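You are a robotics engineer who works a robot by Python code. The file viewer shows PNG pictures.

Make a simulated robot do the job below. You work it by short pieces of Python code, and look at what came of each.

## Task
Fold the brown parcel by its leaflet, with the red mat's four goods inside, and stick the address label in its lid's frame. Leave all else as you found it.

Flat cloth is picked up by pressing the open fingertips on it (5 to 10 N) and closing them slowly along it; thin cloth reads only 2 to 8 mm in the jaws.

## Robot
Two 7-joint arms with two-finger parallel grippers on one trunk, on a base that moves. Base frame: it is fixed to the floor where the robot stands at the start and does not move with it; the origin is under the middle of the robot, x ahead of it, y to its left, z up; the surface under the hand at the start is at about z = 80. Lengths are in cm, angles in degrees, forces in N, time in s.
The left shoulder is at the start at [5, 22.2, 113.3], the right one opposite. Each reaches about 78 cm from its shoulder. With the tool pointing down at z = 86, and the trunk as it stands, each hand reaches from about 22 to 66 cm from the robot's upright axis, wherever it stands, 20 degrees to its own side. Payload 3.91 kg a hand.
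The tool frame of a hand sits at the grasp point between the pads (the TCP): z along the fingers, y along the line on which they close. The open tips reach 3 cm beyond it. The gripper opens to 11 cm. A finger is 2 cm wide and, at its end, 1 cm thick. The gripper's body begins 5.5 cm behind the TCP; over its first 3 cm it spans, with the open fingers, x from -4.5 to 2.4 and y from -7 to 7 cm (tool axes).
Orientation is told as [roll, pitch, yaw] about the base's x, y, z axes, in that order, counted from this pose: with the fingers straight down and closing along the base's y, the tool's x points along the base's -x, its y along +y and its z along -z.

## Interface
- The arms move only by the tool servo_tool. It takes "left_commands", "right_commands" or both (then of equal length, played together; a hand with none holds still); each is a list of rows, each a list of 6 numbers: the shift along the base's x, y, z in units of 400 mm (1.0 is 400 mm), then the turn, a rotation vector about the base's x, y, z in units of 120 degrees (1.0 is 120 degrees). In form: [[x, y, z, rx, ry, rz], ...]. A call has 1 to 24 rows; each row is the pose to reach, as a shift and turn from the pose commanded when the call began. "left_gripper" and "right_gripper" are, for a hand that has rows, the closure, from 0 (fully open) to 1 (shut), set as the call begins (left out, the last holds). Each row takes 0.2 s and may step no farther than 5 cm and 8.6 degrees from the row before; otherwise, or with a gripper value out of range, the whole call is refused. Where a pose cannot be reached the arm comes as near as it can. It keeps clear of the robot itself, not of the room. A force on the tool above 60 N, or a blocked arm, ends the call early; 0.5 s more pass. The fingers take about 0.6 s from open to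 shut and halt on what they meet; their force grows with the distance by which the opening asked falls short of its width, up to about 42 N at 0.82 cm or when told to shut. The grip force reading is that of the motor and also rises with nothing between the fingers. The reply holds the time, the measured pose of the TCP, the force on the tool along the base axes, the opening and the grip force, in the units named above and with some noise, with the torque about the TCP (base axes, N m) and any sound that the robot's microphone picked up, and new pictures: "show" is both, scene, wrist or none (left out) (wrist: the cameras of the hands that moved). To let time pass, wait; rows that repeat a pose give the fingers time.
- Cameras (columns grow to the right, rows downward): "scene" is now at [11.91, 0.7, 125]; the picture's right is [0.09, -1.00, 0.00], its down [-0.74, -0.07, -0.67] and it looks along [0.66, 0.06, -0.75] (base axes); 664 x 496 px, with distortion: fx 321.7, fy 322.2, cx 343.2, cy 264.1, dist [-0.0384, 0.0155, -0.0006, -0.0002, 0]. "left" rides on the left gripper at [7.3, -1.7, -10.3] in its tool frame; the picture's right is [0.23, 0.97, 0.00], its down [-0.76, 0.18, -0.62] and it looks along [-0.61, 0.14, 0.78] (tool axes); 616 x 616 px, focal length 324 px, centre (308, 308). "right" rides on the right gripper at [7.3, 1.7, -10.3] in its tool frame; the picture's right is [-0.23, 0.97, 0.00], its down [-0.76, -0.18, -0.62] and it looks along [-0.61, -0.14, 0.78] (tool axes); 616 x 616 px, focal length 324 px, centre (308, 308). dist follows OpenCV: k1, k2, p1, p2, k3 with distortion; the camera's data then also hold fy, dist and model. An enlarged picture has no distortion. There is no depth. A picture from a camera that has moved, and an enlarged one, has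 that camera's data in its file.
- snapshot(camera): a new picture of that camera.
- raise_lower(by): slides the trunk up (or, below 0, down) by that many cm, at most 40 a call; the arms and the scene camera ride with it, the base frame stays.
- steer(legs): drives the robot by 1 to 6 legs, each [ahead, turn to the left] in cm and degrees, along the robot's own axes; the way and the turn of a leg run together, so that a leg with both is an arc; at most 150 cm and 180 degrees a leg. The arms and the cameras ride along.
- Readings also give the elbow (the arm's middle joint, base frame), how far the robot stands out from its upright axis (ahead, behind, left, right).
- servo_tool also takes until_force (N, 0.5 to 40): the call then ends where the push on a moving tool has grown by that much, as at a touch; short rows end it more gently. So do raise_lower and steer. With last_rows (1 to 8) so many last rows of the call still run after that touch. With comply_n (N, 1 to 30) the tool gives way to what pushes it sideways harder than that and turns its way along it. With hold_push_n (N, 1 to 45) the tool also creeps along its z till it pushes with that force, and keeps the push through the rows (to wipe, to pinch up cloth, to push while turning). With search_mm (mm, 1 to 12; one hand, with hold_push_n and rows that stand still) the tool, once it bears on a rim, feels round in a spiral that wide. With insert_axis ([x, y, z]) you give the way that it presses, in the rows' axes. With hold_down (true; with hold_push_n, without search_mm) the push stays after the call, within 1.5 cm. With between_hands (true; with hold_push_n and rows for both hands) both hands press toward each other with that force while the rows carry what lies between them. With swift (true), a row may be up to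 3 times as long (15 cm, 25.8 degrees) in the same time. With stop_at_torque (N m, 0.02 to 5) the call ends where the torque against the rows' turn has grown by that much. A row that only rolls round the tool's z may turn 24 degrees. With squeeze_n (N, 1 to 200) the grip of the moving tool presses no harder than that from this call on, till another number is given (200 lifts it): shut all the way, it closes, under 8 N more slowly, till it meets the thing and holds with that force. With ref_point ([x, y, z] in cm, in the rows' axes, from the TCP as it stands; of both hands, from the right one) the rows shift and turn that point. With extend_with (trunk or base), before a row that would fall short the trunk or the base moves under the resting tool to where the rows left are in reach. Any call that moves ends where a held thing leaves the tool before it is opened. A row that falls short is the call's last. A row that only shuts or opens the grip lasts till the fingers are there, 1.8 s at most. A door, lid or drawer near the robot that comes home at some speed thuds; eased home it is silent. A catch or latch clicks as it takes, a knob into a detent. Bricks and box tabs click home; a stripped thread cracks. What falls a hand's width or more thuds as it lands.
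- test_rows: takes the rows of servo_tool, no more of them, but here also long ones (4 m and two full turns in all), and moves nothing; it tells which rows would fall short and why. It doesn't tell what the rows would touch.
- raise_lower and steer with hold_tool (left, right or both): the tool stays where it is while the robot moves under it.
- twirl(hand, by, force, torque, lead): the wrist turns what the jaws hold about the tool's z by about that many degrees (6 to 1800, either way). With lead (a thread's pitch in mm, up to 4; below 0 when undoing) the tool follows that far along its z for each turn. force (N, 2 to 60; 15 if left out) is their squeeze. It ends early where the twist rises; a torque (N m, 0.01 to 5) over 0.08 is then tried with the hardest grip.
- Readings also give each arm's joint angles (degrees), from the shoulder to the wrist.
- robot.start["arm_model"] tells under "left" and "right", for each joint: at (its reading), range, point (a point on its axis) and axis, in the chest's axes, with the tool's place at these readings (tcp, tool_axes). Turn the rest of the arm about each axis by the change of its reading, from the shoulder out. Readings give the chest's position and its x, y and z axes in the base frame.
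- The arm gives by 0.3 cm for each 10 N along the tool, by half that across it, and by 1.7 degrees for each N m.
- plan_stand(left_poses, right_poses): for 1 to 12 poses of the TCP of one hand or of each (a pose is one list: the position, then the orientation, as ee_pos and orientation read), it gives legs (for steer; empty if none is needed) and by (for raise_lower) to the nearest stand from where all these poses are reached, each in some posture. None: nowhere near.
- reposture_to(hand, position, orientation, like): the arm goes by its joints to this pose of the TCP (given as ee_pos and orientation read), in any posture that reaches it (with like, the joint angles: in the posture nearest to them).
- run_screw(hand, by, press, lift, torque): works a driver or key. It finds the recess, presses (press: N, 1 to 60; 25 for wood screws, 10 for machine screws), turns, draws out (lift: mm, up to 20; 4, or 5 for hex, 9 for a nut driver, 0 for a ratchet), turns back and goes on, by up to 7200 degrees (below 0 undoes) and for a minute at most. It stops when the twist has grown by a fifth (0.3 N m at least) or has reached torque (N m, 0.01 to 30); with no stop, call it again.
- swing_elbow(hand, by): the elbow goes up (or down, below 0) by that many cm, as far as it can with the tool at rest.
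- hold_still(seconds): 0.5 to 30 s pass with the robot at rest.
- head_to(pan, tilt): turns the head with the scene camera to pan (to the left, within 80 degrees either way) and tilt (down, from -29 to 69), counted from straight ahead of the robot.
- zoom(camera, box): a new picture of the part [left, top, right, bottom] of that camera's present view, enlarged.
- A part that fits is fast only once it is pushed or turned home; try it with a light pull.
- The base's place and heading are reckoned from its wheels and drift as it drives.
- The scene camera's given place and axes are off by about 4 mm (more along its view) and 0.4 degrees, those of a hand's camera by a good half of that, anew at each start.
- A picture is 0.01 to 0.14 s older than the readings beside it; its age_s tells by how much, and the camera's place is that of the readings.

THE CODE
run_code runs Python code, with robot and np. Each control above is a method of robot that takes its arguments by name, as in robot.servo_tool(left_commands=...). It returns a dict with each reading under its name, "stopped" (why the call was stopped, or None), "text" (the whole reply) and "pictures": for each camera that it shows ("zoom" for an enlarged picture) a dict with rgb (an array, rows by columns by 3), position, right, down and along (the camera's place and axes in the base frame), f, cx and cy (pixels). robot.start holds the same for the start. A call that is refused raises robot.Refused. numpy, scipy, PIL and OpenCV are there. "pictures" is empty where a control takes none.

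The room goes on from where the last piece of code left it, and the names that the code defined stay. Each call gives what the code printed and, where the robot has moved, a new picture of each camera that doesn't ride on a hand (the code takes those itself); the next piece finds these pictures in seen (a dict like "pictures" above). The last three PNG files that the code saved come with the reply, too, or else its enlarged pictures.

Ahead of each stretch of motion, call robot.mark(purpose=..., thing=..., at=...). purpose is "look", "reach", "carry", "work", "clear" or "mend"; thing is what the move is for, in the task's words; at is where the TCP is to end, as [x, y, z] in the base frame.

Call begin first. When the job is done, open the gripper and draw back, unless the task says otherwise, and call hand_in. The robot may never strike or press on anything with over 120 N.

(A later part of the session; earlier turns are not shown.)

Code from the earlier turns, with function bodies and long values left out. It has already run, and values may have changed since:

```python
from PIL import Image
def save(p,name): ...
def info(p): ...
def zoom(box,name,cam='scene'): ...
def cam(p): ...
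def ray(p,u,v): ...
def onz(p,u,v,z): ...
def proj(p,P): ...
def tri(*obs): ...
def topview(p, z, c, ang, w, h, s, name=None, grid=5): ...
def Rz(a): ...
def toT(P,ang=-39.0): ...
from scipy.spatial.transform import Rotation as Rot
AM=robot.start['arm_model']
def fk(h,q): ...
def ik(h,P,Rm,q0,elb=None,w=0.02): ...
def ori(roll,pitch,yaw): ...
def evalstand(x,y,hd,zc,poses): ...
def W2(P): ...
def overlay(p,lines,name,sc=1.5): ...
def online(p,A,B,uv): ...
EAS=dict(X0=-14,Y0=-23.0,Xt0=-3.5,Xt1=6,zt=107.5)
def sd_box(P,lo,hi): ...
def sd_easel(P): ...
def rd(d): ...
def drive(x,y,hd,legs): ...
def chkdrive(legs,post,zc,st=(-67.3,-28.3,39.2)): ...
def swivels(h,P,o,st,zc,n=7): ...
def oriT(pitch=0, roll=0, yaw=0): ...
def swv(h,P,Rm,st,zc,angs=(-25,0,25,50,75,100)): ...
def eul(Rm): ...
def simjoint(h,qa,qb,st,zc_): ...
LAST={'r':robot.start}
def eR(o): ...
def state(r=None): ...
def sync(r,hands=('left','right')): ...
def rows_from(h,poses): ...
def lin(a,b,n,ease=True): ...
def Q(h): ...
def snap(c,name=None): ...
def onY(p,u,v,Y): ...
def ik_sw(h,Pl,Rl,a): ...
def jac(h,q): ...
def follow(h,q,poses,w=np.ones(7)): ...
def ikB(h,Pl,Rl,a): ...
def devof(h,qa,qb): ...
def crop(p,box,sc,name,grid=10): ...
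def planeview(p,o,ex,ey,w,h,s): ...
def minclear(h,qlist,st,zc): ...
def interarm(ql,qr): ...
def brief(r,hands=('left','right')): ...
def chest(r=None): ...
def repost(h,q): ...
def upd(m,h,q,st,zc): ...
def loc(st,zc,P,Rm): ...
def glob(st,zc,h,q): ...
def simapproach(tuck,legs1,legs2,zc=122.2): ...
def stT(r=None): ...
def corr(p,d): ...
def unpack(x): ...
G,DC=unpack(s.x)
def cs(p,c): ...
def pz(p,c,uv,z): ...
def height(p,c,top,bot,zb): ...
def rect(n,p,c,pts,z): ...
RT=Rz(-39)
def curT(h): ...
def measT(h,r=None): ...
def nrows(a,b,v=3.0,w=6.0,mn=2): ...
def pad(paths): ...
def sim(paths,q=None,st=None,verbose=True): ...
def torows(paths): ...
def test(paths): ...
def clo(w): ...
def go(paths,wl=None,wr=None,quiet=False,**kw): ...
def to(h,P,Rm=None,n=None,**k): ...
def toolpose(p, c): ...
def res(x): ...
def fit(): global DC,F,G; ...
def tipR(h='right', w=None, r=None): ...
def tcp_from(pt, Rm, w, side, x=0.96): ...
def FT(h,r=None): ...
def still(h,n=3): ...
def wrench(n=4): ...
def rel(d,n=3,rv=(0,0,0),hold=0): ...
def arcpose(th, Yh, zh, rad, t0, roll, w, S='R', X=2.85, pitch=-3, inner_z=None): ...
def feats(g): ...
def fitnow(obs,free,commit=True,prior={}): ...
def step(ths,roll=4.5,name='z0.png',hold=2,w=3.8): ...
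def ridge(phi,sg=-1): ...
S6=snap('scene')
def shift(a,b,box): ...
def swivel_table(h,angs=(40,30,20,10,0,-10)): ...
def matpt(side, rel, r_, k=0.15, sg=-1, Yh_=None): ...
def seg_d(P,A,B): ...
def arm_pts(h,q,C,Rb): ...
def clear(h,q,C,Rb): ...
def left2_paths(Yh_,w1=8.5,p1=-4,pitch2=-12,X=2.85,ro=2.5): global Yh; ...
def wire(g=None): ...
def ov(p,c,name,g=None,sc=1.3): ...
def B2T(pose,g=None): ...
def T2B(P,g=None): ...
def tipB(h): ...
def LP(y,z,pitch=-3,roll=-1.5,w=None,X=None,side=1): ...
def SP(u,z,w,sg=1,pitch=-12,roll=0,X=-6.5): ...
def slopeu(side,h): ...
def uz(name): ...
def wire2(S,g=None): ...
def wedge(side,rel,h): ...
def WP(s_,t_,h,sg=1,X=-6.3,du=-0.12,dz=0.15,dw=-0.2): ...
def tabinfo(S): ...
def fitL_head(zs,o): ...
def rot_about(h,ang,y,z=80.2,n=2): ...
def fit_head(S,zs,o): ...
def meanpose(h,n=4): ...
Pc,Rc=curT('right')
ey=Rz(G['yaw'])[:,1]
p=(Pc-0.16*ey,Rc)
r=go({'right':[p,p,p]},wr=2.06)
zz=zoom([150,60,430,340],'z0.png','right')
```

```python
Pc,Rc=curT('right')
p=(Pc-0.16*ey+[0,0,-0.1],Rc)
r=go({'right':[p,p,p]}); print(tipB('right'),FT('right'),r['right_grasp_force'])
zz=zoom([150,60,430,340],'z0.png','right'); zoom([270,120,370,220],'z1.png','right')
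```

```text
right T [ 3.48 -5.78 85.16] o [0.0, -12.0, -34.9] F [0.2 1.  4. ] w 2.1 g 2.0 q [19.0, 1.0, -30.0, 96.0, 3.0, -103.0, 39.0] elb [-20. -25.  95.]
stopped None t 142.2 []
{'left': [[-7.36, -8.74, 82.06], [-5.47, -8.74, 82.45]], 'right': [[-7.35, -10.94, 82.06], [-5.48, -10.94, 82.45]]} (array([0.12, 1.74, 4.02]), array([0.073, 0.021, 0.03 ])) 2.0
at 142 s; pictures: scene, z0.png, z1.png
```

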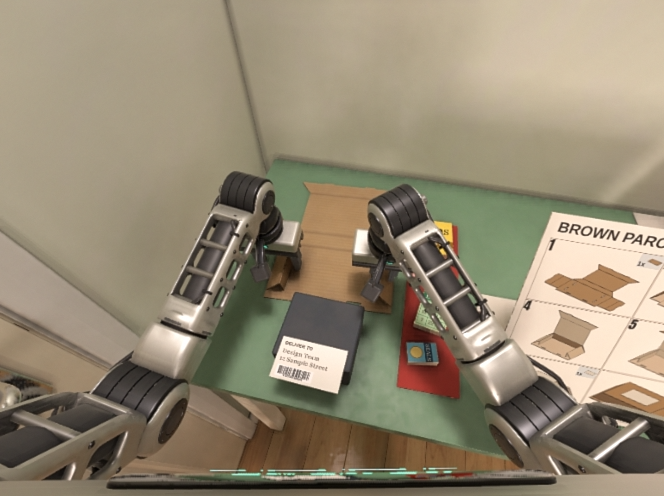

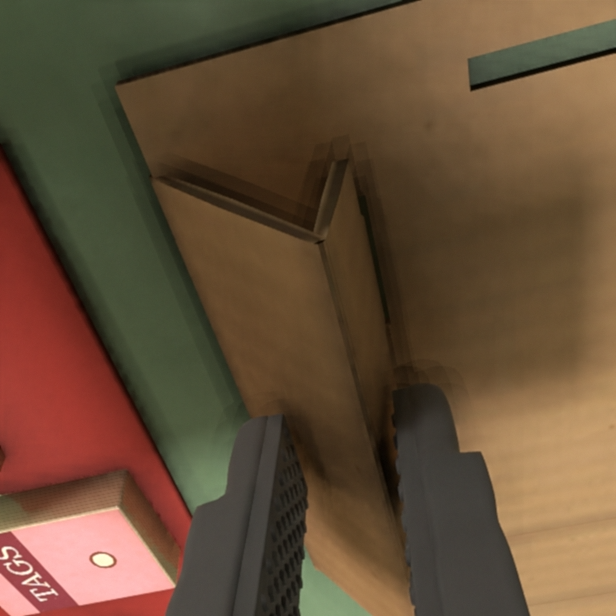

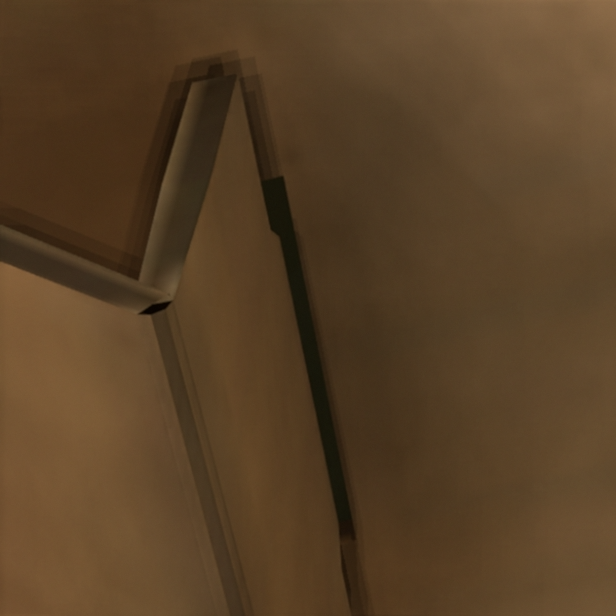

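```python
p=rot_about('right',-6.5,-G['W'],n=4); p+= [(p[-1][0]+[0,0,-0.12],p[-1][1]),(p[-1][0]+[0,0,-0.25],p[-1][1])]
q,m,ia=sim({'right':p})
r=go({'right':p+[p[-1]]*2}); print(tipB('right'),FT('right'),r['right_grasp_force'])
zz=zoom([150,60,430,340],'z0.png','right'); zoom([270,120,370,220],'z1.png','right')
```

```text
sim {'reasel': 3.5, 'rblock': 3.5} inter 5.0 err 0.0 {'right': ([22.0, -0.0, -34.0, 91.0, -1.0, -105.0, 40.0], [-19.0, -24.0, 95.0])}
right T [ 3.59 -5.33 84.6 ] o [-6.7, -12.0, -33.8] F [ 0.2 -0.2  6.8] w 2.15 g 3.2 q [22.0, -1.0, -34.0, 92.0, -2.0, -105.0, 40.0] elb [-19. -24.  95.]
stopped None t 143.9 []
{'left': [[-7.2, -8.64, 81.39], [-5.32, -8.6, 81.79]], 'right': [[-7.22, -10.87, 81.64], [-5.34, -10.83, 82.04]]} (array([-0.68,  0.13,  7.39]), array([-0.08 ,  0.051, -0.01 ])) 3.2
at 144 s; pictures: scene, z0.png, z1.png
```

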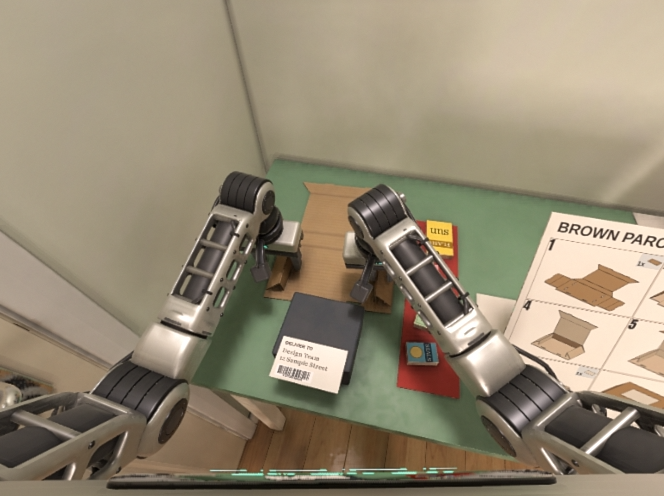

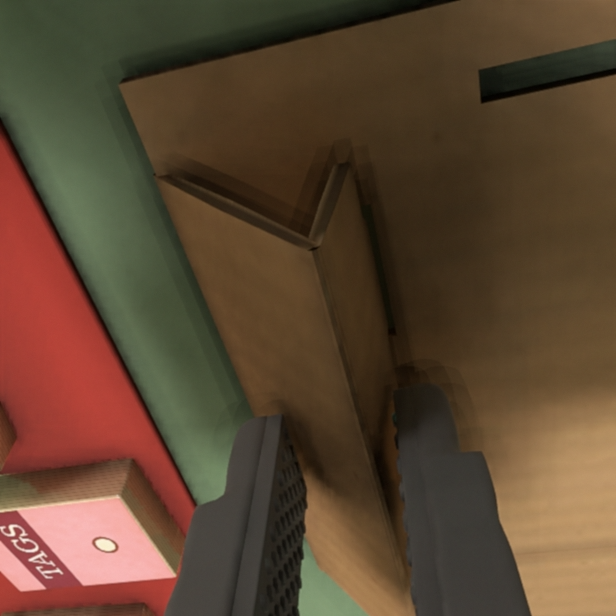

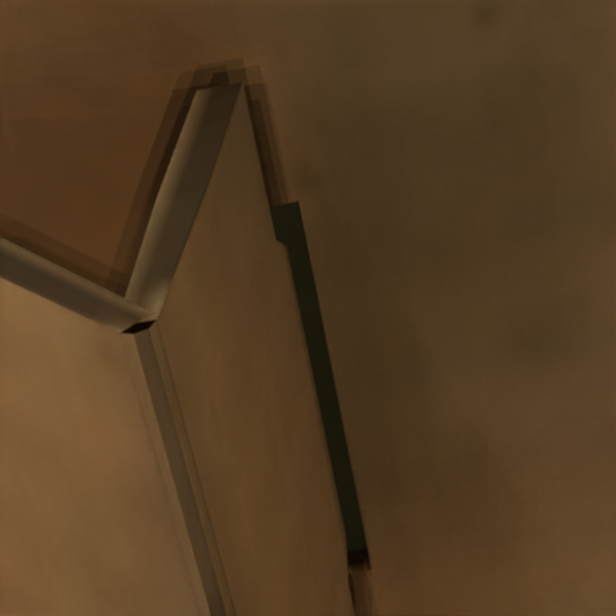

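```python
z1=robot.zoom(camera='right',box=[270,120,370,220])['pictures']['zoom']
fitnow([('r',zz,dict(frontR=(120,84),fs22R=(478,70),fs12R=(481,103))),('r',z1,dict(tipnRO=(242,84),tipnR=(195,91),rnRO=(157,320),ecnRO=(130,335),s4iR=(299,202),s3iR=(370,564),tr4RO=(277,240),tt4RO=(287,246)))],['x0','y0','tR1','tR2']); tabinfo('R'); print(tipB('right'))
```

```text
{'x0': (9.69, 0.01), 'y0': (4.6, 0.01), 'tR1': (132.2, 0.21), 'tR2': (135.6, 0.27)} rms 1.55
['u -3.45 z 0.00 radius 3.45', 'u -3.15 z -0.01 radius 3.15']
{'left': [[-7.09, -8.72, 81.39], [-5.21, -8.68, 81.79]], 'right': [[-7.11, -10.95, 81.64], [-5.23, -10.91, 82.04]]}
at 144 s; pictures: 322_zoom.png
```

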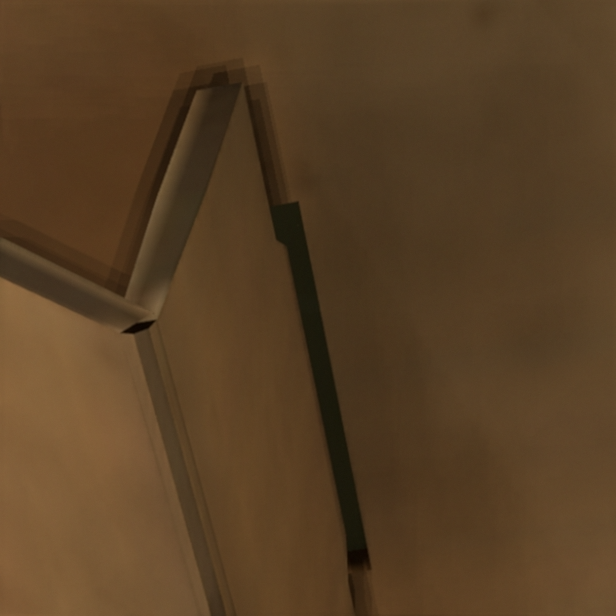

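```python
Pc,Rc=curT('right')
p=[(Pc+0.2*ey,Rc),(Pc+0.4*ey+[0,0,-0.05],Rc)]
r=go({'right':p+[p[-1]]*2}); print(tipB('right'),FT('right'),r['right_grasp_force'])
zz=zoom([150,60,430,340],'z0.png','right'); z1=zoom([270,120,370,220],'z1.png','right')
```

```text
right T [ 3.73 -5.27 84.67] o [-7.3, -11.8, -33.8] F [-2.4 -5.6  8.6] w 2.17 g 4.5 q [22.0, -1.0, -34.0, 91.0, -2.0, -106.0, 40.0] elb [-19. -24.  95.]
stopped None t 144.8 ['heard: click, click']
{'left': [[-6.97, -8.69, 81.45], [-5.09, -8.65, 81.84]], 'right': [[-6.98, -10.94, 81.73], [-5.1, -10.9, 82.12]]} (array([-1.93, -5.64,  8.4 ]), array([-0.255,  0.077, -0.01 ])) 4.5
at 145 s; pictures: scene, z0.png, z1.png
```

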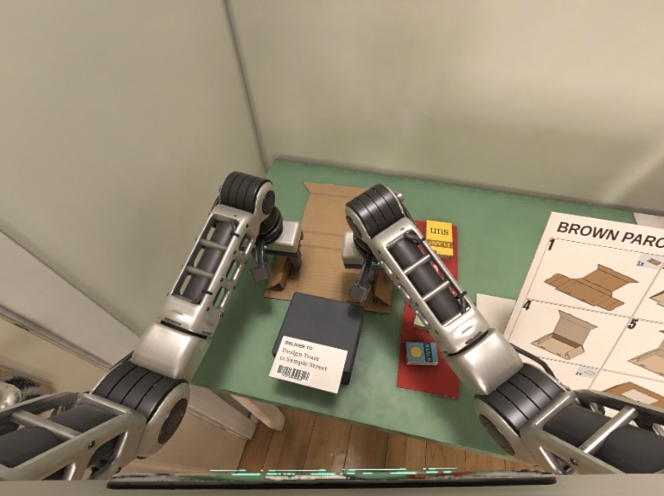

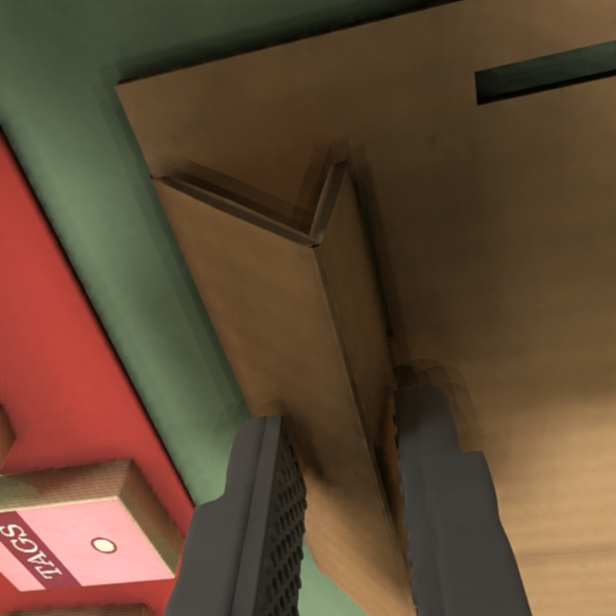

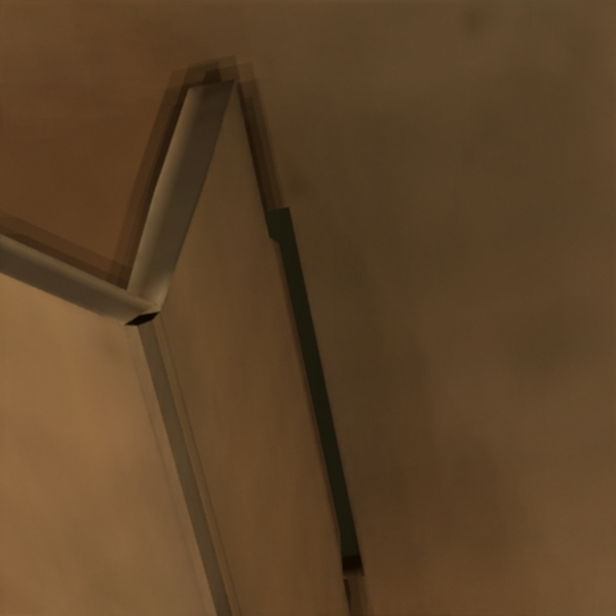

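```python
G['tR1']=133.5; G['tR2']=136.5
def grasp_pose(c,yaw,roll,ztip=80.55):
    # closing along the good's X; camera to the right; wrist leaned to the left by -roll
    Rm=Rz(yaw)@oriT(0,roll,90)
    low=min((Rm@[x,0,2.97])[2] for x in (-0.96,0.96))
    mid=Rm@[0,0,2.4]
    return (np.array([c[0]-mid[0],c[1]-mid[1],ztip-low]),Rm)
def up(p,d): return (p[0]+[0,0,d],p[1])
def chain(poses,start,v=3.5,w=7.5):
    out=[]; a=start
    for b in poses: out+=lin(a,b,nrows(a,b,v,w,1),ease=False); a=b
    return out
GOODS={'SEALS':((-8.95,-14.2),11.3),'TAGS':((7.4,-13.1),4),'FLASH':((16.45,-15.7),3),'BINGO':((-0.15,-15.8),-10)}
def place_pose(xb,yb,roll,ztip=80.6): return grasp_pose(B2T(([xb,yb,0],np.eye(3)))[0],G['yaw'],roll,ztip)
park=(np.array([4.0,20.0,90.]),oriT(-25,0,4))
q,m,ia=sim({'left':chain([up(curT('left'),4.5),park],curT('left'))})
cur=curT('right'); first=True
for name,roll,(xb,yb) in [('SEALS',0,(-8.7,5.6)),('TAGS',-5,(-3.2,5.6)),('FLASH',-22,(-5.9,-5.5)),('BINGO',-10,(-5.9,0.2))]:
    c,yw=GOODS[name]; gp=grasp_pose(c,yw,roll); pp=place_pose(xb,yb,roll)
    a=chain([up(cur,4.5),up(gp,5),gp],cur); print(name,'pick',end=' '); q,m,ia=sim({'right':a},q=q)
    b=chain([up(gp,5),up(pp,5),pp],gp); print(name,'place',end=' '); q,m,ia=sim({'right':b},q=q); cur=pp
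```

```text
sim {'lwall': 4.3, 'lhandle': 0.8} inter 5.2 err 0.0 {'left': ([20.0, 8.0, -13.0, 101.0, 12.0, -94.0, 7.0], [-30.0, 21.0, 95.0])}
SEALS pick sim {'reasel': -0.4} inter 10.0 err 0.0 {'right': ([14.0, 31.0, -47.0, 120.0, 32.0, -104.0, -33.0], [-20.0, -40.0, 97.0])}
SEALS place sim {'reasel': 0.3, 'rblock': 1.7} inter -0.4 err 0.0 {'right': ([44.0, -12.0, -55.0, 58.0, 30.0, -94.0, -29.0], [-12.0, -16.0, 102.0])}
TAGS pick sim {'reasel': -5.2, 'rblock': 3.9} inter -0.1 err 0.0 {'right': ([37.0, 21.0, -47.0, 83.0, 36.0, -101.0, -42.0], [-11.0, -33.0, 101.0])}
TAGS place sim {'reasel': -5.2} inter -2.2 err 0.0 {'right': ([58.0, -23.0, -53.0, 25.0, 31.0, -84.0, -39.0], [-11.0, -10.0, 109.0])}
FLASH pick sim {'reasel': -4.8} inter -1.6 err 0.0 {'right': ([55.0, 9.0, -56.0, 45.0, 30.0, -97.0, -51.0], [-6.0, -25.0, 106.0])}
FLASH place sim {'reasel': -4.8, 'rblock': 2.3} inter 2.1 err 0.0 {'right': ([50.0, -5.0, -65.0, 56.0, 32.0, -107.0, -29.0], [-9.0, -19.0, 104.0])}
BINGO pick sim {'reasel': -4.0, 'rblock': 3.1} inter 2.4 err 0.0 {'right': ([37.0, 31.0, -60.0, 100.0, 45.0, -103.0, -13.0], [-12.0, -38.0, 102.0])}
BINGO place sim {'reasel': -3.8, 'rblock': 2.5} inter 0.8 err 0.0 {'right': ([54.0, -6.0, -69.0, 54.0, 42.0, -96.0, -27.0], [-9.0, -18.0, 105.0])}
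at 145 s; pictures: none, as the robot has not moved
```

```python
def grasp_pose(c,yaw,roll,ztip=80.55,pitch=0):
    Rm=Rz(yaw)@oriT(pitch,roll,-90)
    low=min((Rm@[x,0,2.97])[2] for x in (-0.96,0.96))
    mid=Rm@[0,0,2.4]
    return (np.array([c[0]-mid[0],c[1]-mid[1],ztip-low]),Rm)
q0,m,ia=sim({'left':chain([up(curT('left'),4.5),park],curT('left'))})
def simgoods(plan,q,cur):
    for name,roll,(xb,yb) in plan:
        c,yw=GOODS[name]; gp=grasp_pose(c,yw,roll); pp=place_pose(xb,yb,roll)
        a=chain([up(cur,4.5),up(gp,4.5),gp],cur); print(name,'pick',end=' '); q,m,ia=sim({'right':a},q=q)
        b=chain([up(gp,4.5),up(pp,4.5),pp],gp); print(name,'place',end=' '); q,m,ia=sim({'right':b},q=q); cur=pp
simgoods([('SEALS',0,(-8.7,5.6)),('TAGS',-5,(-3.2,5.6)),('FLASH',-22,(-5.9,-5.5)),('BINGO',-10,(-5.9,0.2))],q0,curT('right'))
```

```text
sim {'lwall': 4.3, 'lhandle': 0.8} inter 5.2 err 0.0 {'left': ([20.0, 8.0, -13.0, 101.0, 12.0, -94.0, 7.0], [-30.0, 21.0, 95.0])}
SEALS pick sim {'reasel': 4.1} inter 10.0 err 1.63 {'right': ([-10.0, -22.0, -5.0, 120.0, -23.0, -109.0, 85.0], [-36.0, -18.0, 95.0])}
SEALS place sim {'reasel': 4.5, 'rblock': 1.7} inter -3.0 err 2.13 {'right': ([34.0, -22.0, -31.0, 58.0, 1.0, -98.0, 137.0], [-18.0, -13.0, 101.0])}
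TAGS pick sim {'reasel': -3.1, 'rblock': 3.9} inter -3.0 err 0.0 {'right': ([29.0, 11.0, -30.0, 83.0, 20.0, -107.0, 126.0], [-15.0, -29.0, 97.0])}
TAGS place sim {'reasel': -3.0} inter -2.1 err 0.0 {'right': ([57.0, -23.0, -50.0, 25.0, 28.0, -85.0, 141.0], [-11.0, -10.0, 109.0])}
FLASH pick sim {'reasel': -4.4} inter -1.6 err 0.0 {'right': ([54.0, 8.0, -52.0, 46.0, 26.0, -98.0, 127.0], [-7.0, -25.0, 106.0])}
FLASH place sim {'reasel': -4.4, 'rblock': 2.5} inter -0.2 err 0.0 {'right': ([49.0, -5.0, -63.0, 56.0, 29.0, -107.0, 149.0], [-10.0, -19.0, 104.0])}
BINGO pick sim {'reasel': -3.9, 'rblock': 3.7} inter -0.0 err 0.0 {'right': ([35.0, 31.0, -57.0, 100.0, 43.0, -105.0, 166.0], [-12.0, -38.0, 101.0])}
BINGO place sim {'reasel': -3.7, 'rblock': 2.5} inter -1.8 err 0.0 {'right': ([53.0, -7.0, -67.0, 54.0, 40.0, -96.0, 153.0], [-9.0, -18.0, 105.0])}
at 145 s; pictures: none, as the robot has not moved
```

```python
def table(h,pose,angs=(-30,-20,-10,0,10,20),st=None,zc=None):
    st_,zc_=stT(); st=st or st_; zc=zc or zc_; out=[]
    for a in angs:
        q=ikB(h,*loc(st,zc,*pose),a)
        if q is None: out.append('%d:--'%a); continue
        c=clear(h,q,np.array([st[0],st[1],zc]),Rz(st[2])); c.pop('table'); k=min(c,key=c.get)
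        out.append('%d:%s%.1f%s'%(a,k[:2],c[k],'(trunk)' if q[1]<-0.42*q[0]+0.5 else ''))
    return '  '.join(out)
def gy(c,yaw,pitch,ztip=80.5):
    Rm=Rz(yaw)@oriT(pitch); low=min((Rm@[x,0,2.97])[2] for x in (-0.96,0.96)); mid=Rm@[0,0,2.4]
    return (np.array([c[0]-mid[0],c[1]-mid[1],ztip-low]),Rm)
for name in GOODS:
    c,yw=GOODS[name]
    for roll in (0,-15,-25): print(name,'X-grip roll',roll,table('right',grasp_pose(c,yw,roll)))
    for pit in (-10,-25,-40): print(name,'Y-grip pitch',pit,table('right',gy(c,yw,pit)))
```

```text
SEALS X-grip roll 0 -30:ea4.3(trunk)  -20:ea4.3(trunk)  -10:ea4.3(trunk)  0:--  10:ea4.3  20:ea3.9
SEALS X-grip roll -15 -30:bl2.5(trunk)  -20:bl2.5(trunk)  -10:--  0:--  10:--  20:--
SEALS X-grip roll -25 -30:bl0.6(trunk)  -20:bl0.6(trunk)  -10:--  0:--  10:--  20:--
SEALS Y-grip pitch -10 -30:ea2.5(trunk)  -20:ea2.5(trunk)  -10:ea2.5(trunk)  0:ea2.5(trunk)  10:ea2.5  20:ea2.5
SEALS Y-grip pitch -25 -30:ea2.8(trunk)  -20:ea2.8(trunk)  -10:ea2.8(trunk)  0:ea2.8  10:ea2.8  20:ea2.8
SEALS Y-grip pitch -40 -30:ea2.7(trunk)  -20:ea2.7(trunk)  -10:ea2.7(trunk)  0:ea2.7  10:ea2.7  20:ea2.7
TAGS X-grip roll 0 -30:ea5.1(trunk)  -20:ea3.8(trunk)  -10:ea2.0(trunk)  0:ea0.2  10:ea-1.6  20:ea-3.3
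TAGS X-grip roll -15 -30:--  -20:ea7.0(trunk)  -10:ea5.1(trunk)  0:ea3.1  10:ea1.0  20:ea-0.8
TAGS X-grip roll -25 -30:--  -20:bl7.1(trunk)  -10:ea6.7(trunk)  0:ea4.7  10:ea2.6  20:--
TAGS Y-grip pitch -10 -30:ea4.4(trunk)  -20:ea4.0(trunk)  -10:ea2.6(trunk)  0:ea0.9  10:ea-0.8  20:ea-2.4
TAGS Y-grip pitch -25 -30:ea3.5(trunk)  -20:ea3.5(trunk)  -10:ea3.4(trunk)  0:ea2.1  10:ea0.9  20:ea-0.3
TAGS Y-grip pitch -40 -30:ea3.3(trunk)  -20:ea3.3(trunk)  -10:ea3.3(trunk)  0:ea3.3(trunk)  10:ea2.4  20:ea1.5
FLASH X-grip roll 0 -30:ea2.5  -20:ea1.0  -10:ea-0.6  0:ea-2.2  10:ea-3.8  20:ea-5.3
FLASH X-grip roll -15 -30:ea5.1  -20:ea3.6  -10:ea2.1  0:ea0.5  10:ea-1.1  20:ea-2.5
FLASH X-grip roll -25 -30:ea5.8  -20:ea4.4  -10:ea3.0  0:ea1.7  10:ea0.4  20:ea-0.7
FLASH Y-grip pitch -10 -30:ea3.1(trunk)  -20:ea1.5  -10:ea-0.3  0:ea-2.0  10:ea-3.8  20:ea-5.4
FLASH Y-grip pitch -25 -30:ea3.0(trunk)  -20:ea1.7(trunk)  -10:ea0.1(trunk)  0:ea-1.6  10:ea-3.2  20:ea-4.3
FLASH Y-grip pitch -40 -30:ea2.1(trunk)  -20:ea1.6(trunk)  -10:ea0.3(trunk)  0:ea-1.1  10:ea-2.5  20:ea-3.8
BINGO X-grip roll 0 -30:ea2.5(trunk)  -20:ea2.5(trunk)  -10:ea1.7(trunk)  0:ea0.6  10:ea-0.7  20:ea-1.8
BINGO X-grip roll -15 -30:--  -20:ea5.0(trunk)  -10:--  0:--  10:--  20:--
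BINGO X-grip roll -25 -30:--  -20:bl5.5(trunk)  -10:--  0:--  10:--  20:--
BINGO Y-grip pitch -10 -30:ea1.0(trunk)  -20:ea1.0(trunk)  -10:ea1.0(trunk)  0:ea1.0(trunk)  10:ea1.0  20:ea0.4
BINGO Y-grip pitch -25 -30:ea1.3(trunk)  -20:ea1.3(trunk)  -10:ea1.3(trunk)  0:ea1.3(trunk)  10:ea1.3  20:ea1.3
BINGO Y-grip pitch -40 -30:ea1.7(trunk)  -20:ea1.7(trunk)  -10:ea1.7(trunk)  0:ea1.7  10:ea1.7  20:ea1.7
at 145 s; pictures: none, as the robot has not moved
```

```python
za=zoom([455,280,575,420],'z0.png'); zb=zoom([520,190,664,298],'z1.png')
Image.fromarray(np.asarray(S6['rgb']).astype('uint8')).crop((440,190,664,440)).resize((896,1000),Image.BICUBIC).save('z2.png')
```

```text
at 145 s; pictures: z0.png, z1.png, z2.png
```

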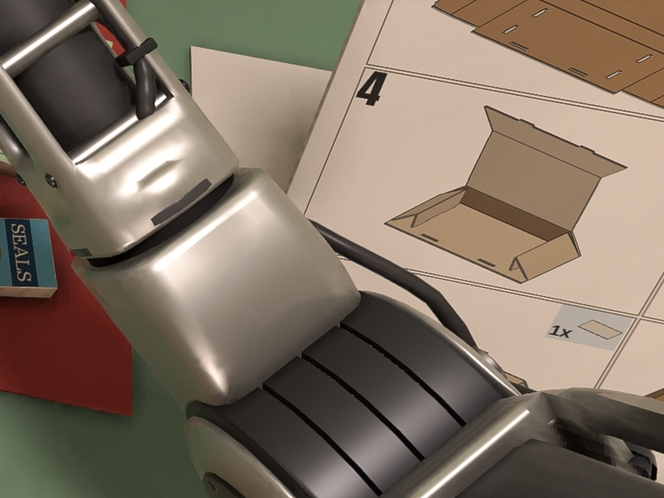

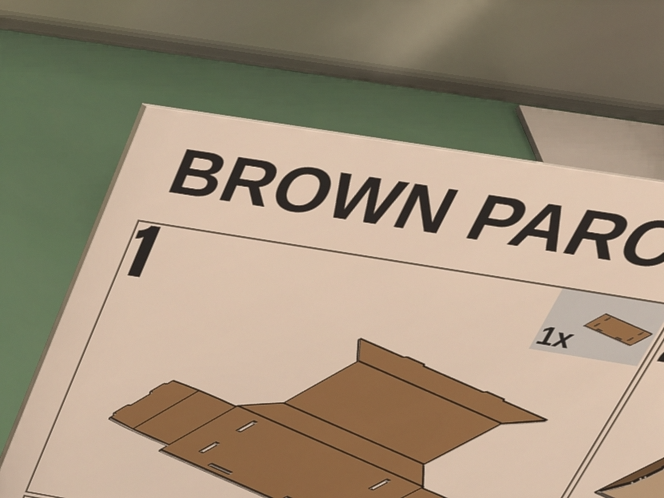

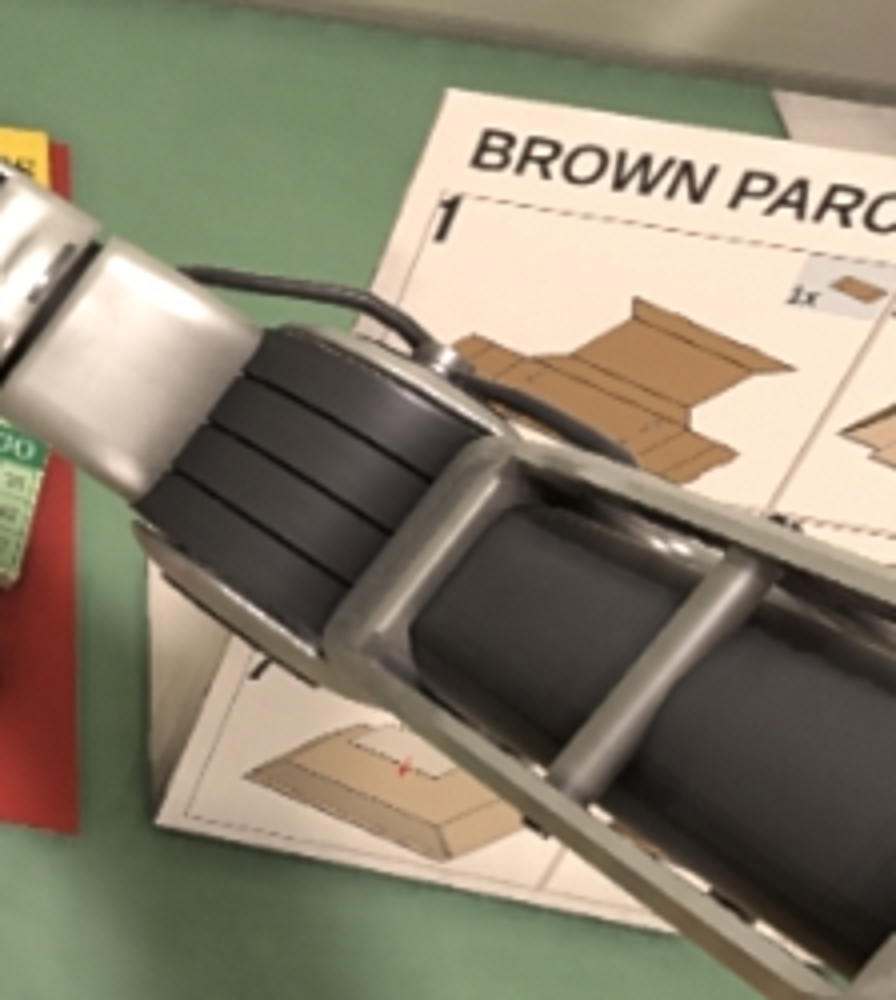

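```python
bl=pz(S6,'s',(440+157/4,190+822/4),80.4); bk=pz(za,'s',(190,46),80.4); print('base',bl,bk)
C,d=ray(cs(zb,'s'),143,103); Ct=toT(C); dt=d@RT
for Y in (-23,-23.5,-24): P=Ct+dt*(Y-Ct[1])/dt[1]; print(Y,P.round(1),np.linalg.norm(P-bl).round(1))
def follow(h,q,poses,w=np.ones(7)):
    lo,hi=np.array(AM[h]['range']).T; q=q.copy(); out=[]
    for P,Rm in poses:
        for it in range(6):
            p,R,J=jac(h,q); e=np.concatenate([(P-p)/100,Rot.from_matrix(Rm@R.T).as_rotvec()])
            dq=np.degrees(J.T@np.linalg.solve(J@J.T+1e-5*np.eye(6),e)); n=np.linalg.svd(J)[2][-1]
            # limits and the trunk keep-out are met by self-motion
            A=np.vstack([np.eye(7),-np.eye(7),[0.42,1,0,0,0,0,0]]); b=np.r_[lo,-hi,0.5]
            for k in range(3):
                v=b-A@(q+dq); i=int(np.argmax(v))
                if v[i]<=1e-6 or abs(A[i]@n)<0.03: break
                dq=dq+n*np.clip(v[i]/(A[i]@n),-12,12)
            q=np.clip(q+dq*min(1,10/max(np.abs(dq).max(),1e-9)),lo,hi)
        out.append(q.copy())
    return out
def simgoods(plan,q,cur):
    for name,gp,pp in plan:
        a=chain([up(cur,4.5),up(gp,4.5),gp],cur); print(name,'pick',end=' '); q,m,ia=sim({'right':a},q=q)
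        b=chain([up(gp,4.5),up(pp,3.5),pp],gp); print(name,'place',end=' '); q,m,ia=sim({'right':b},q=q); cur=pp
    return q
def XG(name,roll,xb,yb,z=80.6): return (name,grasp_pose(*GOODS[name],roll),place_pose(xb,yb,roll,z))
simgoods([XG('FLASH',-22,-5.9,-5.5),XG('TAGS',-12,-3.4,-5.5,82),XG('BINGO',0,-5.9,0.3),XG('SEALS',0,-8.2,-5.5,82)],q0,curT('right'))
```

```text
base [-13.53049486 -23.89384867  80.4       ] [  5.37368693 -23.64427247  80.4       ]
-23 [  0.2 -23.  107.3] 30.2
-23.5 [  1.  -23.5 106.6] 30.0
-24 [  1.9 -24.  105.8] 29.7
FLASH pick sim {'reasel': 1.6} inter 10.0 err 0.0 {'right': ([45.0, -8.0, -5.0, 46.0, -23.0, -98.0, 108.0], [-11.0, -19.0, 103.0])}
FLASH place sim {'reasel': 1.6, 'rblock': 2.5} inter -0.2 err 0.58 {'right': ([38.0, -15.0, -35.0, 56.0, -5.0, -111.0, 133.0], [-15.0, -15.0, 101.0])}
TAGS pick sim {'reasel': 3.6, 'rblock': 3.7} inter -0.0 err 1.13 {'right': ([24.0, -10.0, -9.0, 80.0, -17.0, -109.0, 106.0], [-19.0, -20.0, 96.0])}
TAGS place sim {'reasel': 3.8} inter 2.7 err 0.52 {'right': ([37.0, -15.0, -25.0, 61.0, -6.0, -108.0, 126.0], [-15.0, -16.0, 100.0])}
BINGO pick sim {'reasel': 0.8} inter 2.7 err 2.0 {'right': ([8.0, -3.0, -8.0, 105.0, -2.0, -113.0, 120.0], [-26.0, -25.0, 93.0])}
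BINGO place sim {'reasel': 1.1, 'rblock': 2.8} inter -0.3 err 2.39 {'right': ([34.0, -14.0, -31.0, 64.0, 7.0, -100.0, 133.0], [-16.0, -16.0, 100.0])}
SEALS pick sim {'reasel': 1.5, 'rblock': 4.5} inter -0.3 err 0.0 {'right': ([12.0, 29.0, -45.0, 120.0, 31.0, -105.0, 145.0], [-21.0, -40.0, 97.0])}
SEALS place sim {'reasel': 0.2, 'rblock': 3.1} inter 5.0 err 0.0 {'right': ([35.0, 6.0, -47.0, 84.0, 29.0, -104.0, 146.0], [-13.0, -26.0, 99.0])}
at 145 s; pictures: none, as the robot has not moved
```

```python
EAS.update(X0=-13.9,Y0=-23.5,Xt0=0.9,Xt1=3,zt=106.5)
print('now swivel table'); swivel_table('right',(20,10,0))
for name in ('TAGS','FLASH','BINGO'):
    c,yw=GOODS[name]
    for pit in (-15,-30): print(name,'Y-grip pitch',pit,table('right',gy(c,yw,pit),angs=(-10,0,10,20)))
print(table('right',gy((15,-15.7),-7,-35),angs=(-10,0,10,20)))
def YG(name,pit,xb,yb,z=80.55): return (name,gy(*GOODS[name],pit),gy(B2T(([xb,yb,0],np.eye(3)))[0],G['yaw'],pit,z))
print('--- near goods by Y-grip, far ones by X-grip')
q1=simgoods([YG('BINGO',-15,-5.9,2.0),YG('SEALS',-15,-7.8,2.0,81.95),XG('FLASH',-22,-5.9,-4.8),XG('TAGS',-12,-5,-4.8,82)],q0,curT('right'))
print('--- TAGS by Y-grip too')
q1=simgoods([YG('BINGO',-15,-5.9,2.0),YG('SEALS',-15,-8.2,2.0,81.95),YG('TAGS',-15,-3.7,2.0,81.95),XG('FLASH',-22,-5.9,-4.8)],q0,curT('right'))
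```

```text
now swivel table
20 [  25.    3.  -39.   90.    5. -104.   46.] [-17.3 -25.5  96. ] {'easel': 4.4, 'block': 3.5}
10 [  21.   -3.  -32.   90.   -4. -105.   38.] [-19.7 -23.2  95.2] {'block': 3.5}
0 [  18.   -9.  -25.   90.  -13. -103.   31.] [-21.9 -20.7  94.9] {'block': 3.5}
TAGS Y-grip pitch -15 -10:ea3.6(trunk)  0:ea2.5  10:ea1.2  20:ea-0.0
TAGS Y-grip pitch -30 -10:ea3.4(trunk)  0:ea3.4(trunk)  10:ea2.9  20:ea2.0
FLASH Y-grip pitch -15 -10:ea0.4  0:ea-1.2  10:ea-2.8  20:ea-3.7
FLASH Y-grip pitch -30 -10:ea0.7(trunk)  0:ea-0.6  10:ea-2.0  20:ea-3.2
BINGO Y-grip pitch -15 -10:ea1.0(trunk)  0:ea1.0(trunk)  10:ea1.0  20:ea1.0
BINGO Y-grip pitch -30 -10:ea1.4(trunk)  0:ea1.4(trunk)  10:ea1.4  20:ea1.4
-10:ea2.5(trunk)  0:ea1.3  10:ea-0.0  20:ea-1.2
--- near goods by Y-grip, far ones by X-grip
BINGO pick sim {'reasel': 1.0} inter 10.0 err 0.0 {'right': ([3.0, 10.0, -22.0, 114.0, -0.0, -102.0, 46.0], [-27.0, -32.0, 93.0])}
BINGO place sim {'reasel': 1.0, 'rblock': 2.5} inter 1.4 err 0.0 {'right': ([29.0, -12.0, -41.0, 74.0, -1.0, -93.0, 51.0], [-18.0, -18.0, 98.0])}
SEALS pick sim {'reasel': 3.4, 'rblock': 4.7} inter 0.6 err 0.0 {'right': ([-5.0, 22.0, -36.0, 128.0, 4.0, -99.0, 43.0], [-30.0, -38.0, 94.0])}
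SEALS place sim {'reasel': 3.5, 'rblock': 3.2} inter 0.0 err 0.0 {'right': ([27.0, -11.0, -43.0, 80.0, -1.0, -98.0, 52.0], [-19.0, -18.0, 97.0])}
FLASH pick sim {'reasel': 2.7} inter 1.0 err 0.0 {'right': ([45.0, -7.0, -10.0, 46.0, -18.0, -99.0, 110.0], [-10.0, -20.0, 103.0])}
FLASH place sim {'reasel': 2.7, 'rblock': 2.5} inter -0.8 err 0.41 {'right': ([39.0, -16.0, -37.0, 54.0, -4.0, -110.0, 134.0], [-15.0, -15.0, 101.0])}
TAGS pick sim {'reasel': -1.7, 'rblock': 3.7} inter -0.6 err 1.58 {'right': ([36.0, 14.0, -42.0, 80.0, 24.0, -108.0, 134.0], [-12.0, -30.0, 99.0])}
TAGS place sim {'reasel': -1.5, 'rblock': 4.3} inter 1.7 err 0.0 {'right': ([43.0, -4.0, -49.0, 65.0, 22.0, -107.0, 143.0], [-11.0, -20.0, 102.0])}
--- TAGS by Y-grip too
BINGO pick sim {'reasel': 1.0} inter 10.0 err 0.0 {'right': ([3.0, 10.0, -22.0, 114.0, -0.0, -102.0, 46.0], [-27.0, -32.0, 93.0])}
BINGO place sim {'reasel': 1.0, 'rblock': 2.5} inter 1.4 err 0.0 {'right': ([29.0, -12.0, -41.0, 74.0, -1.0, -93.0, 51.0], [-18.0, -18.0, 98.0])}
SEALS pick sim {'reasel': 3.4, 'rblock': 4.7} inter 0.6 err 0.0 {'right': ([-5.0, 22.0, -36.0, 128.0, 4.0, -99.0, 43.0], [-30.0, -38.0, 94.0])}
SEALS place sim {'reasel': 3.5, 'rblock': 3.0} inter 0.1 err 0.0 {'right': ([27.0, -11.0, -43.0, 81.0, -1.0, -98.0, 53.0], [-19.0, -18.0, 97.0])}
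TAGS pick sim {'reasel': -0.3, 'rblock': 4.9} inter 1.0 err 0.0 {'right': ([18.0, 14.0, -27.0, 98.0, 12.0, -96.0, 36.0], [-19.0, -32.0, 95.0])}
TAGS place sim {'reasel': 0.1, 'rblock': 3.9} inter -0.3 err 0.0 {'right': ([33.0, -12.0, -40.0, 70.0, 1.0, -93.0, 50.0], [-16.0, -17.0, 99.0])}
FLASH pick sim {'reasel': 2.5} inter -0.9 err 0.0 {'right': ([45.0, -6.0, -11.0, 46.0, -17.0, -99.0, 110.0], [-10.0, -20.0, 103.0])}
FLASH place sim {'reasel': 2.5, 'rblock': 2.5} inter -0.8 err 0.41 {'right': ([39.0, -16.0, -37.0, 54.0, -4.0, -110.0, 134.0], [-15.0, -15.0, 101.0])}
at 145 s; pictures: none, as the robot has not moved
```

```python
GOODS['TAGS']=((7.35,-13.5),4)
park=(np.array([4.0,19.8,90.5]),oriT(-25,0,4))
q0,m,ia=sim({'left':chain([up(curT('left'),4.5),park],curT('left'))})
q1=simgoods([YG('TAGS',-17,-3.4,3.0),YG('SEALS',-17,-8.0,3.0),YG('BINGO',-17,-5.8,-4.0),XG('FLASH',-20,-5.8,-4.2,82)],q0,curT('right'))
```

```text
sim {'lwall': 4.3, 'lhandle': 0.8} inter 5.2 err 0.0 {'left': ([20.0, 8.0, -13.0, 102.0, 12.0, -95.0, 8.0], [-30.0, 21.0, 95.0])}
TAGS pick sim {'reasel': 0.4} inter 9.9 err 0.0 {'right': ([15.0, 10.0, -23.0, 100.0, 6.0, -95.0, 32.0], [-21.0, -31.0, 94.0])}
TAGS place sim {'reasel': 0.8, 'rblock': 2.2} inter -0.2 err 0.0 {'right': ([33.0, -13.0, -41.0, 67.0, -1.0, -89.0, 51.0], [-17.0, -17.0, 99.0])}
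SEALS pick sim {'reasel': 3.4, 'rblock': 4.4} inter -0.6 err 0.0 {'right': ([-6.0, 23.0, -37.0, 129.0, 3.0, -97.0, 45.0], [-30.0, -39.0, 94.0])}
SEALS place sim {'reasel': 3.4, 'rblock': 2.0} inter 0.3 err 0.0 {'right': ([27.0, -11.0, -46.0, 77.0, -2.0, -94.0, 55.0], [-19.0, -18.0, 97.0])}
BINGO pick sim {'reasel': 1.0, 'rblock': 3.6} inter -0.6 err 0.0 {'right': ([5.0, 17.0, -29.0, 115.0, 4.0, -100.0, 54.0], [-25.0, -35.0, 94.0])}
BINGO place sim {'reasel': 1.0, 'rblock': 2.2} inter 5.5 err 0.0 {'right': ([25.0, -1.0, -41.0, 87.0, 2.0, -95.0, 50.0], [-18.0, -23.0, 96.0])}
FLASH pick sim {'reasel': 2.1, 'rblock': 4.4} inter 5.2 err 0.0 {'right': ([44.0, -6.0, -10.0, 47.0, -16.0, -99.0, 109.0], [-10.0, -20.0, 103.0])}
FLASH place sim {'reasel': 2.1, 'rblock': 3.3} inter -1.2 err 0.84 {'right': ([39.0, -16.0, -36.0, 57.0, -3.0, -112.0, 134.0], [-15.0, -15.0, 101.0])}
at 145 s; pictures: none, as the robot has not moved
```

```python
def gy(c,yaw,pitch,ztip=80.5,roll=0,w=5):
    Rm=Rz(yaw)@oriT(pitch,roll); low=min((Rm@[x,y,2.97])[2] for x in (-0.96,0.96) for y in (-w/2-0.9,w/2+0.9)); mid=Rm@[0,0,2.4]
    return (np.array([c[0]-mid[0],c[1]-mid[1],ztip-low]),Rm)
park=(np.array([7.0,19.3,95]),oriT(-42,0,2))
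Pl,Rl=measT('left'); Pr,Rr=curT('right')
pl_=chain([(Pl+[0,0,4.8],Rl),park],(Pl,Rl))
gp=gy(*GOODS['TAGS'],-18,80.45,-4)
pr=chain([(Pr+[0,-0.3,1.0],Rr),(Pr+[0,-0.3,4.0],Rr),up(gp,3.2)],(Pr,Rr),v=2.5)
q,m,ia=sim({'left':pl_,'right':pr})
pp=gy(B2T(([-3.4,3.0,0],np.eye(3)))[0],G['yaw'],-18,80.5,-4)
q2=simgoods([('TAGS',gp,pp),YG('SEALS',-15,-8.0,3.0),YG('BINGO',-17,-5.8,-4.0),XG('FLASH',-20,-5.8,-4.2,82)],q,(up(gp,3.2)[0]-[0,0,4.5],gp[1]))
ok=test({'left':pl_,'right':pr})
```

```text
sim {'lwall': 4.3, 'lhandle': 0.8, 'reasel': 1.6, 'rblock': 4.5} inter 5.0 err 0.0 {'left': ([19.0, 8.0, -14.0, 107.0, 10.0, -81.0, 7.0], [-31.0, 21.0, 95.0]), 'right': ([18.0, 10.0, -25.0, 103.0, 4.0, -102.0, 33.0], [-20.0, -30.0, 95.0])}
TAGS pick sim {'reasel': 1.0} inter 18.0 err 0.0 {'right': ([16.0, 11.0, -26.0, 99.0, 3.0, -96.0, 34.0], [-21.0, -31.0, 94.0])}
TAGS place sim {'reasel': 1.4, 'rblock': 2.0} inter -0.5 err 0.0 {'right': ([35.0, -14.0, -44.0, 64.0, -2.0, -91.0, 53.0], [-16.0, -16.0, 100.0])}
SEALS pick sim {'reasel': 3.4, 'rblock': 4.3} inter 0.3 err 0.0 {'right': ([-4.0, 24.0, -37.0, 128.0, 6.0, -99.0, 45.0], [-29.0, -39.0, 94.0])}
SEALS place sim {'reasel': 3.5, 'rblock': 2.3} inter 0.6 err 0.0 {'right': ([28.0, -11.0, -45.0, 76.0, -0.0, -95.0, 55.0], [-18.0, -18.0, 97.0])}
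BINGO pick sim {'reasel': 1.0, 'rblock': 3.8} inter 0.9 err 0.0 {'right': ([5.0, 17.0, -29.0, 115.0, 4.0, -100.0, 55.0], [-25.0, -35.0, 94.0])}
BINGO place sim {'reasel': 1.0, 'rblock': 2.2} inter 5.5 err 0.0 {'right': ([25.0, -1.0, -42.0, 87.0, 3.0, -95.0, 50.0], [-18.0, -23.0, 96.0])}
FLASH pick sim {'reasel': 2.1, 'rblock': 4.4} inter 5.3 err 0.0 {'right': ([44.0, -5.0, -11.0, 47.0, -15.0, -99.0, 110.0], [-10.0, -20.0, 103.0])}
FLASH place sim {'reasel': 2.1, 'rblock': 3.3} inter -2.5 err 0.84 {'right': ([39.0, -16.0, -36.0, 57.0, -3.0, -112.0, 134.0], [-15.0, -15.0, 101.0])}
every row is in reach
at 145 s; pictures: scene
```

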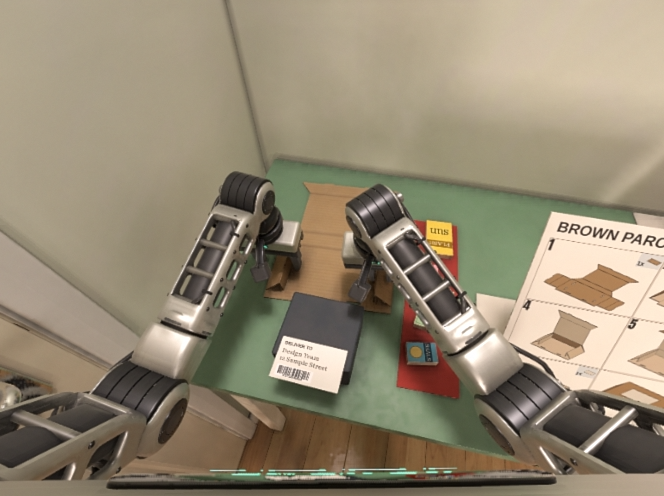

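```python
park=(np.array([3.5,19.8,90.5]),oriT(-25,0,4))
pl_=chain([(Pl+[0,0,4.8],Rl),park],(Pl,Rl),v=2.5)
q,m,ia=sim({'left':pl_,'right':pr})
robot.mark(purpose='reach',thing='TAGS on the red mat',at=list(W2(gp[0])))
a=torows({'left':[(p+[0,0,0.9],R) for p,R in pl_]+[(park[0]+[0,0,0.9],park[1])],'right':pr+[pr[-1]]})
sync(LAST['r'],('left',)); a=torows({'left':[(p+[0,0,0.9],R) for p,R in pl_],'right':pr+[pr[-1]]*2})
r=robot.servo_tool(**a,right_gripper=clo(6.3)); sync(r); brief(r)
R8=snap('right','r.png'); zs=zoom([250,230,420,330],'z2.png')
```

```text
sim {'lwall': 4.3, 'lhandle': 0.8, 'reasel': 1.6, 'rblock': 4.5} inter 5.0 err 0.0 {'left': ([19.0, 8.0, -13.0, 103.0, 12.0, -95.0, 8.0], [-30.0, 21.0, 95.0]), 'right': ([18.0, 10.0, -25.0, 103.0, 4.0, -102.0, 33.0], [-20.0, -30.0, 95.0])}
left T [ 3.42 19.73 90.4 ] o [-1.2, -24.6, -34.1] F [0.4 0.2 0.2] w 6.19 g 0.0 q [19.0, 8.0, -14.0, 104.0, 11.0, -96.0, 9.0] elb [-30.  21.  95.]
right T [  6.77 -13.28  86.97] o [-4.4, -17.7, -33.9] F [-0.7  0.2  0. ] w 6.34 g 0.0 q [18.0, 11.0, -26.0, 104.0, 4.0, -103.0, 34.0] elb [-19. -30.  95.]
stopped None t 146.9 []
at 147 s; pictures: scene, r.png, z2.png
```

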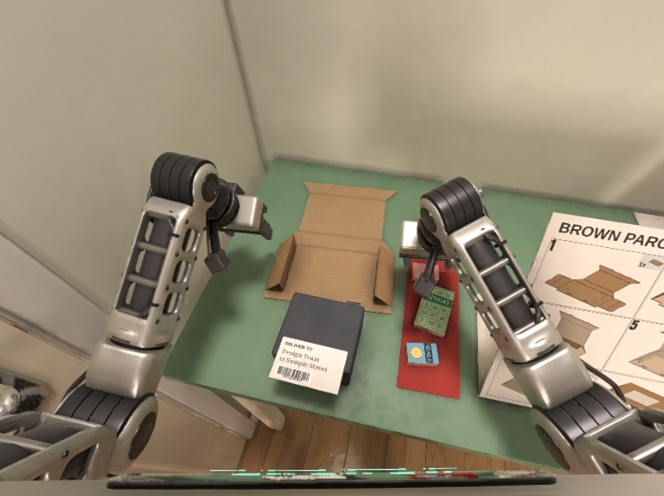

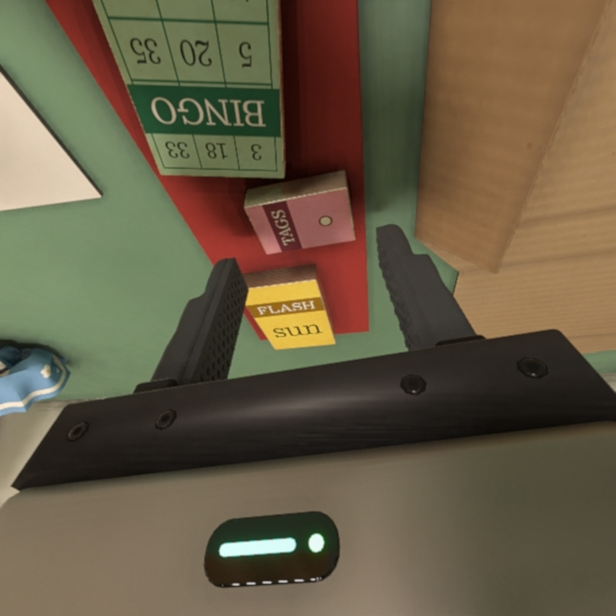

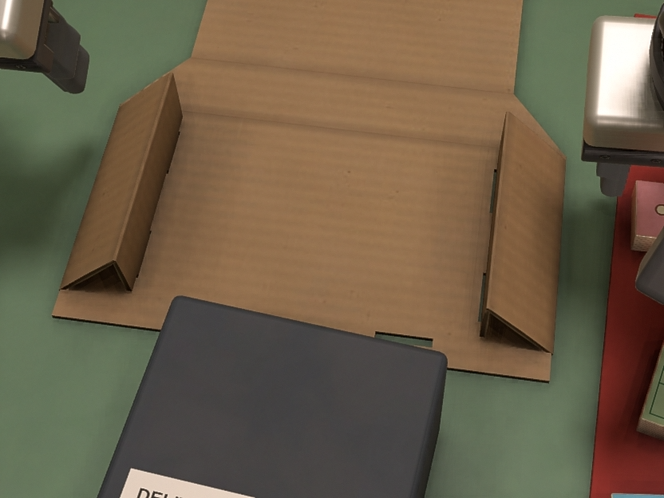

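```python
import inspect
print(G); print(GOODS); print(gp,pp)
S9=snap('s','s9.png') if False else None
```

```text
{'x0': np.float64(9.693594303739832), 'y0': np.float64(4.603575720022533), 'yaw': np.float64(4.012258657556498), 'z': 80.36, 'W': np.float64(12.019750144625924), 'D': np.float64(12.95174949375077), 'a': np.float64(4.715879402644579), 'b': np.float64(3.1931859991101925), 'sf': np.float64(0.04219812516774882), 'sn': np.float64(11.50320981832278), 'sy': np.float64(8.62448034253406), 'sw': np.float64(0.45093698535952953), 's1': np.float64(1.1643846204112773), 's2': np.float64(3.9353434292802065), 's3': np.float64(7.529485830352801), 's4': np.float64(10.29915460276619), 'H': np.float64(4.051109455512697), 'Lw': np.float64(9.002969321290442), 'Ld': np.float64(11.966556191804024), 'Fl': np.float64(3.6712052675795133), 'Fw': np.float64(11.655120969069202), 'tR1': 133.5, 'tR2': 136.5, 'tL1': 133.5, 'tL2': 136.5, 'tB': np.float64(-0.16154563938641509), 'tLid': np.float64(-0.042200042464850984), 'tF': np.float64(-0.4857145253497257), 'tap': np.float64(0.30513264777518406), 'tap0': np.float64(0.020238996369033382), 'f1': np.float64(11.542672704799855), 'f2': np.float64(12.028593603167113), 'fy1': np.float64(3.5846925497790205), 'fy2': np.float64(6.368899391114515), 'tab': np.float64(0.30887607350517593), 't1': np.float64(1.273416275204365), 't2': np.float64(3.8799363421700614), 't3': np.float64(7.6232642746907056), 't4': np.float64(10.206014581824851), 'tc': np.float64(0.18164156179779575), 'ph': np.float64(0.9647201438194007), 'pz': np.float64(2.957634904380963), 'pw': np.float64(0.08780438849229374)}
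{'SEALS': ((-8.95, -14.2), 11.3), 'TAGS': ((7.35, -13.5), 4), 'FLASH': ((16.45, -15.7), 3), 'BINGO': ((-0.15, -15.8), -10)}
(array([  6.59905907, -13.39290046,  83.80086286]), array([[-0.94723612, -0.06958655,  0.31289205],
       [-0.08784578,  0.99513403, -0.04462481],
       [-0.30826424, -0.06975647, -0.94873979]])) (array([ 5.34105382,  7.46526422, 83.85086286]), array([[-0.94721731, -0.06979946,  0.31290159],
       [-0.08804844,  0.99511912, -0.04455786],
       [-0.30826424, -0.06975647, -0.94873979]]))
at 147 s; pictures: none, as the robot has not moved
```

```python
S9=snap('scene','s9.png'); R9=snap('right','r9.png'); L9=snap('left','l9.png')
print(curT('right'),curT('left'))
```

```text
(array([  6.76633882, -13.28168133,  86.97      ]), array([[-0.94888996, -0.06539953,  0.30875678],
       [-0.08468617,  0.99517896, -0.04946815],
       [-0.30403306, -0.07308726, -0.94985375]])) (array([ 3.41714689, 19.72664207, 90.4       ]), array([[-0.90591312, -0.07671212,  0.41645728],
       [-0.07766415,  0.99687144,  0.01468374],
       [-0.41628079, -0.0190416 , -0.9090367 ]]))
at 147 s; pictures: s9.png, r9.png, l9.png
```

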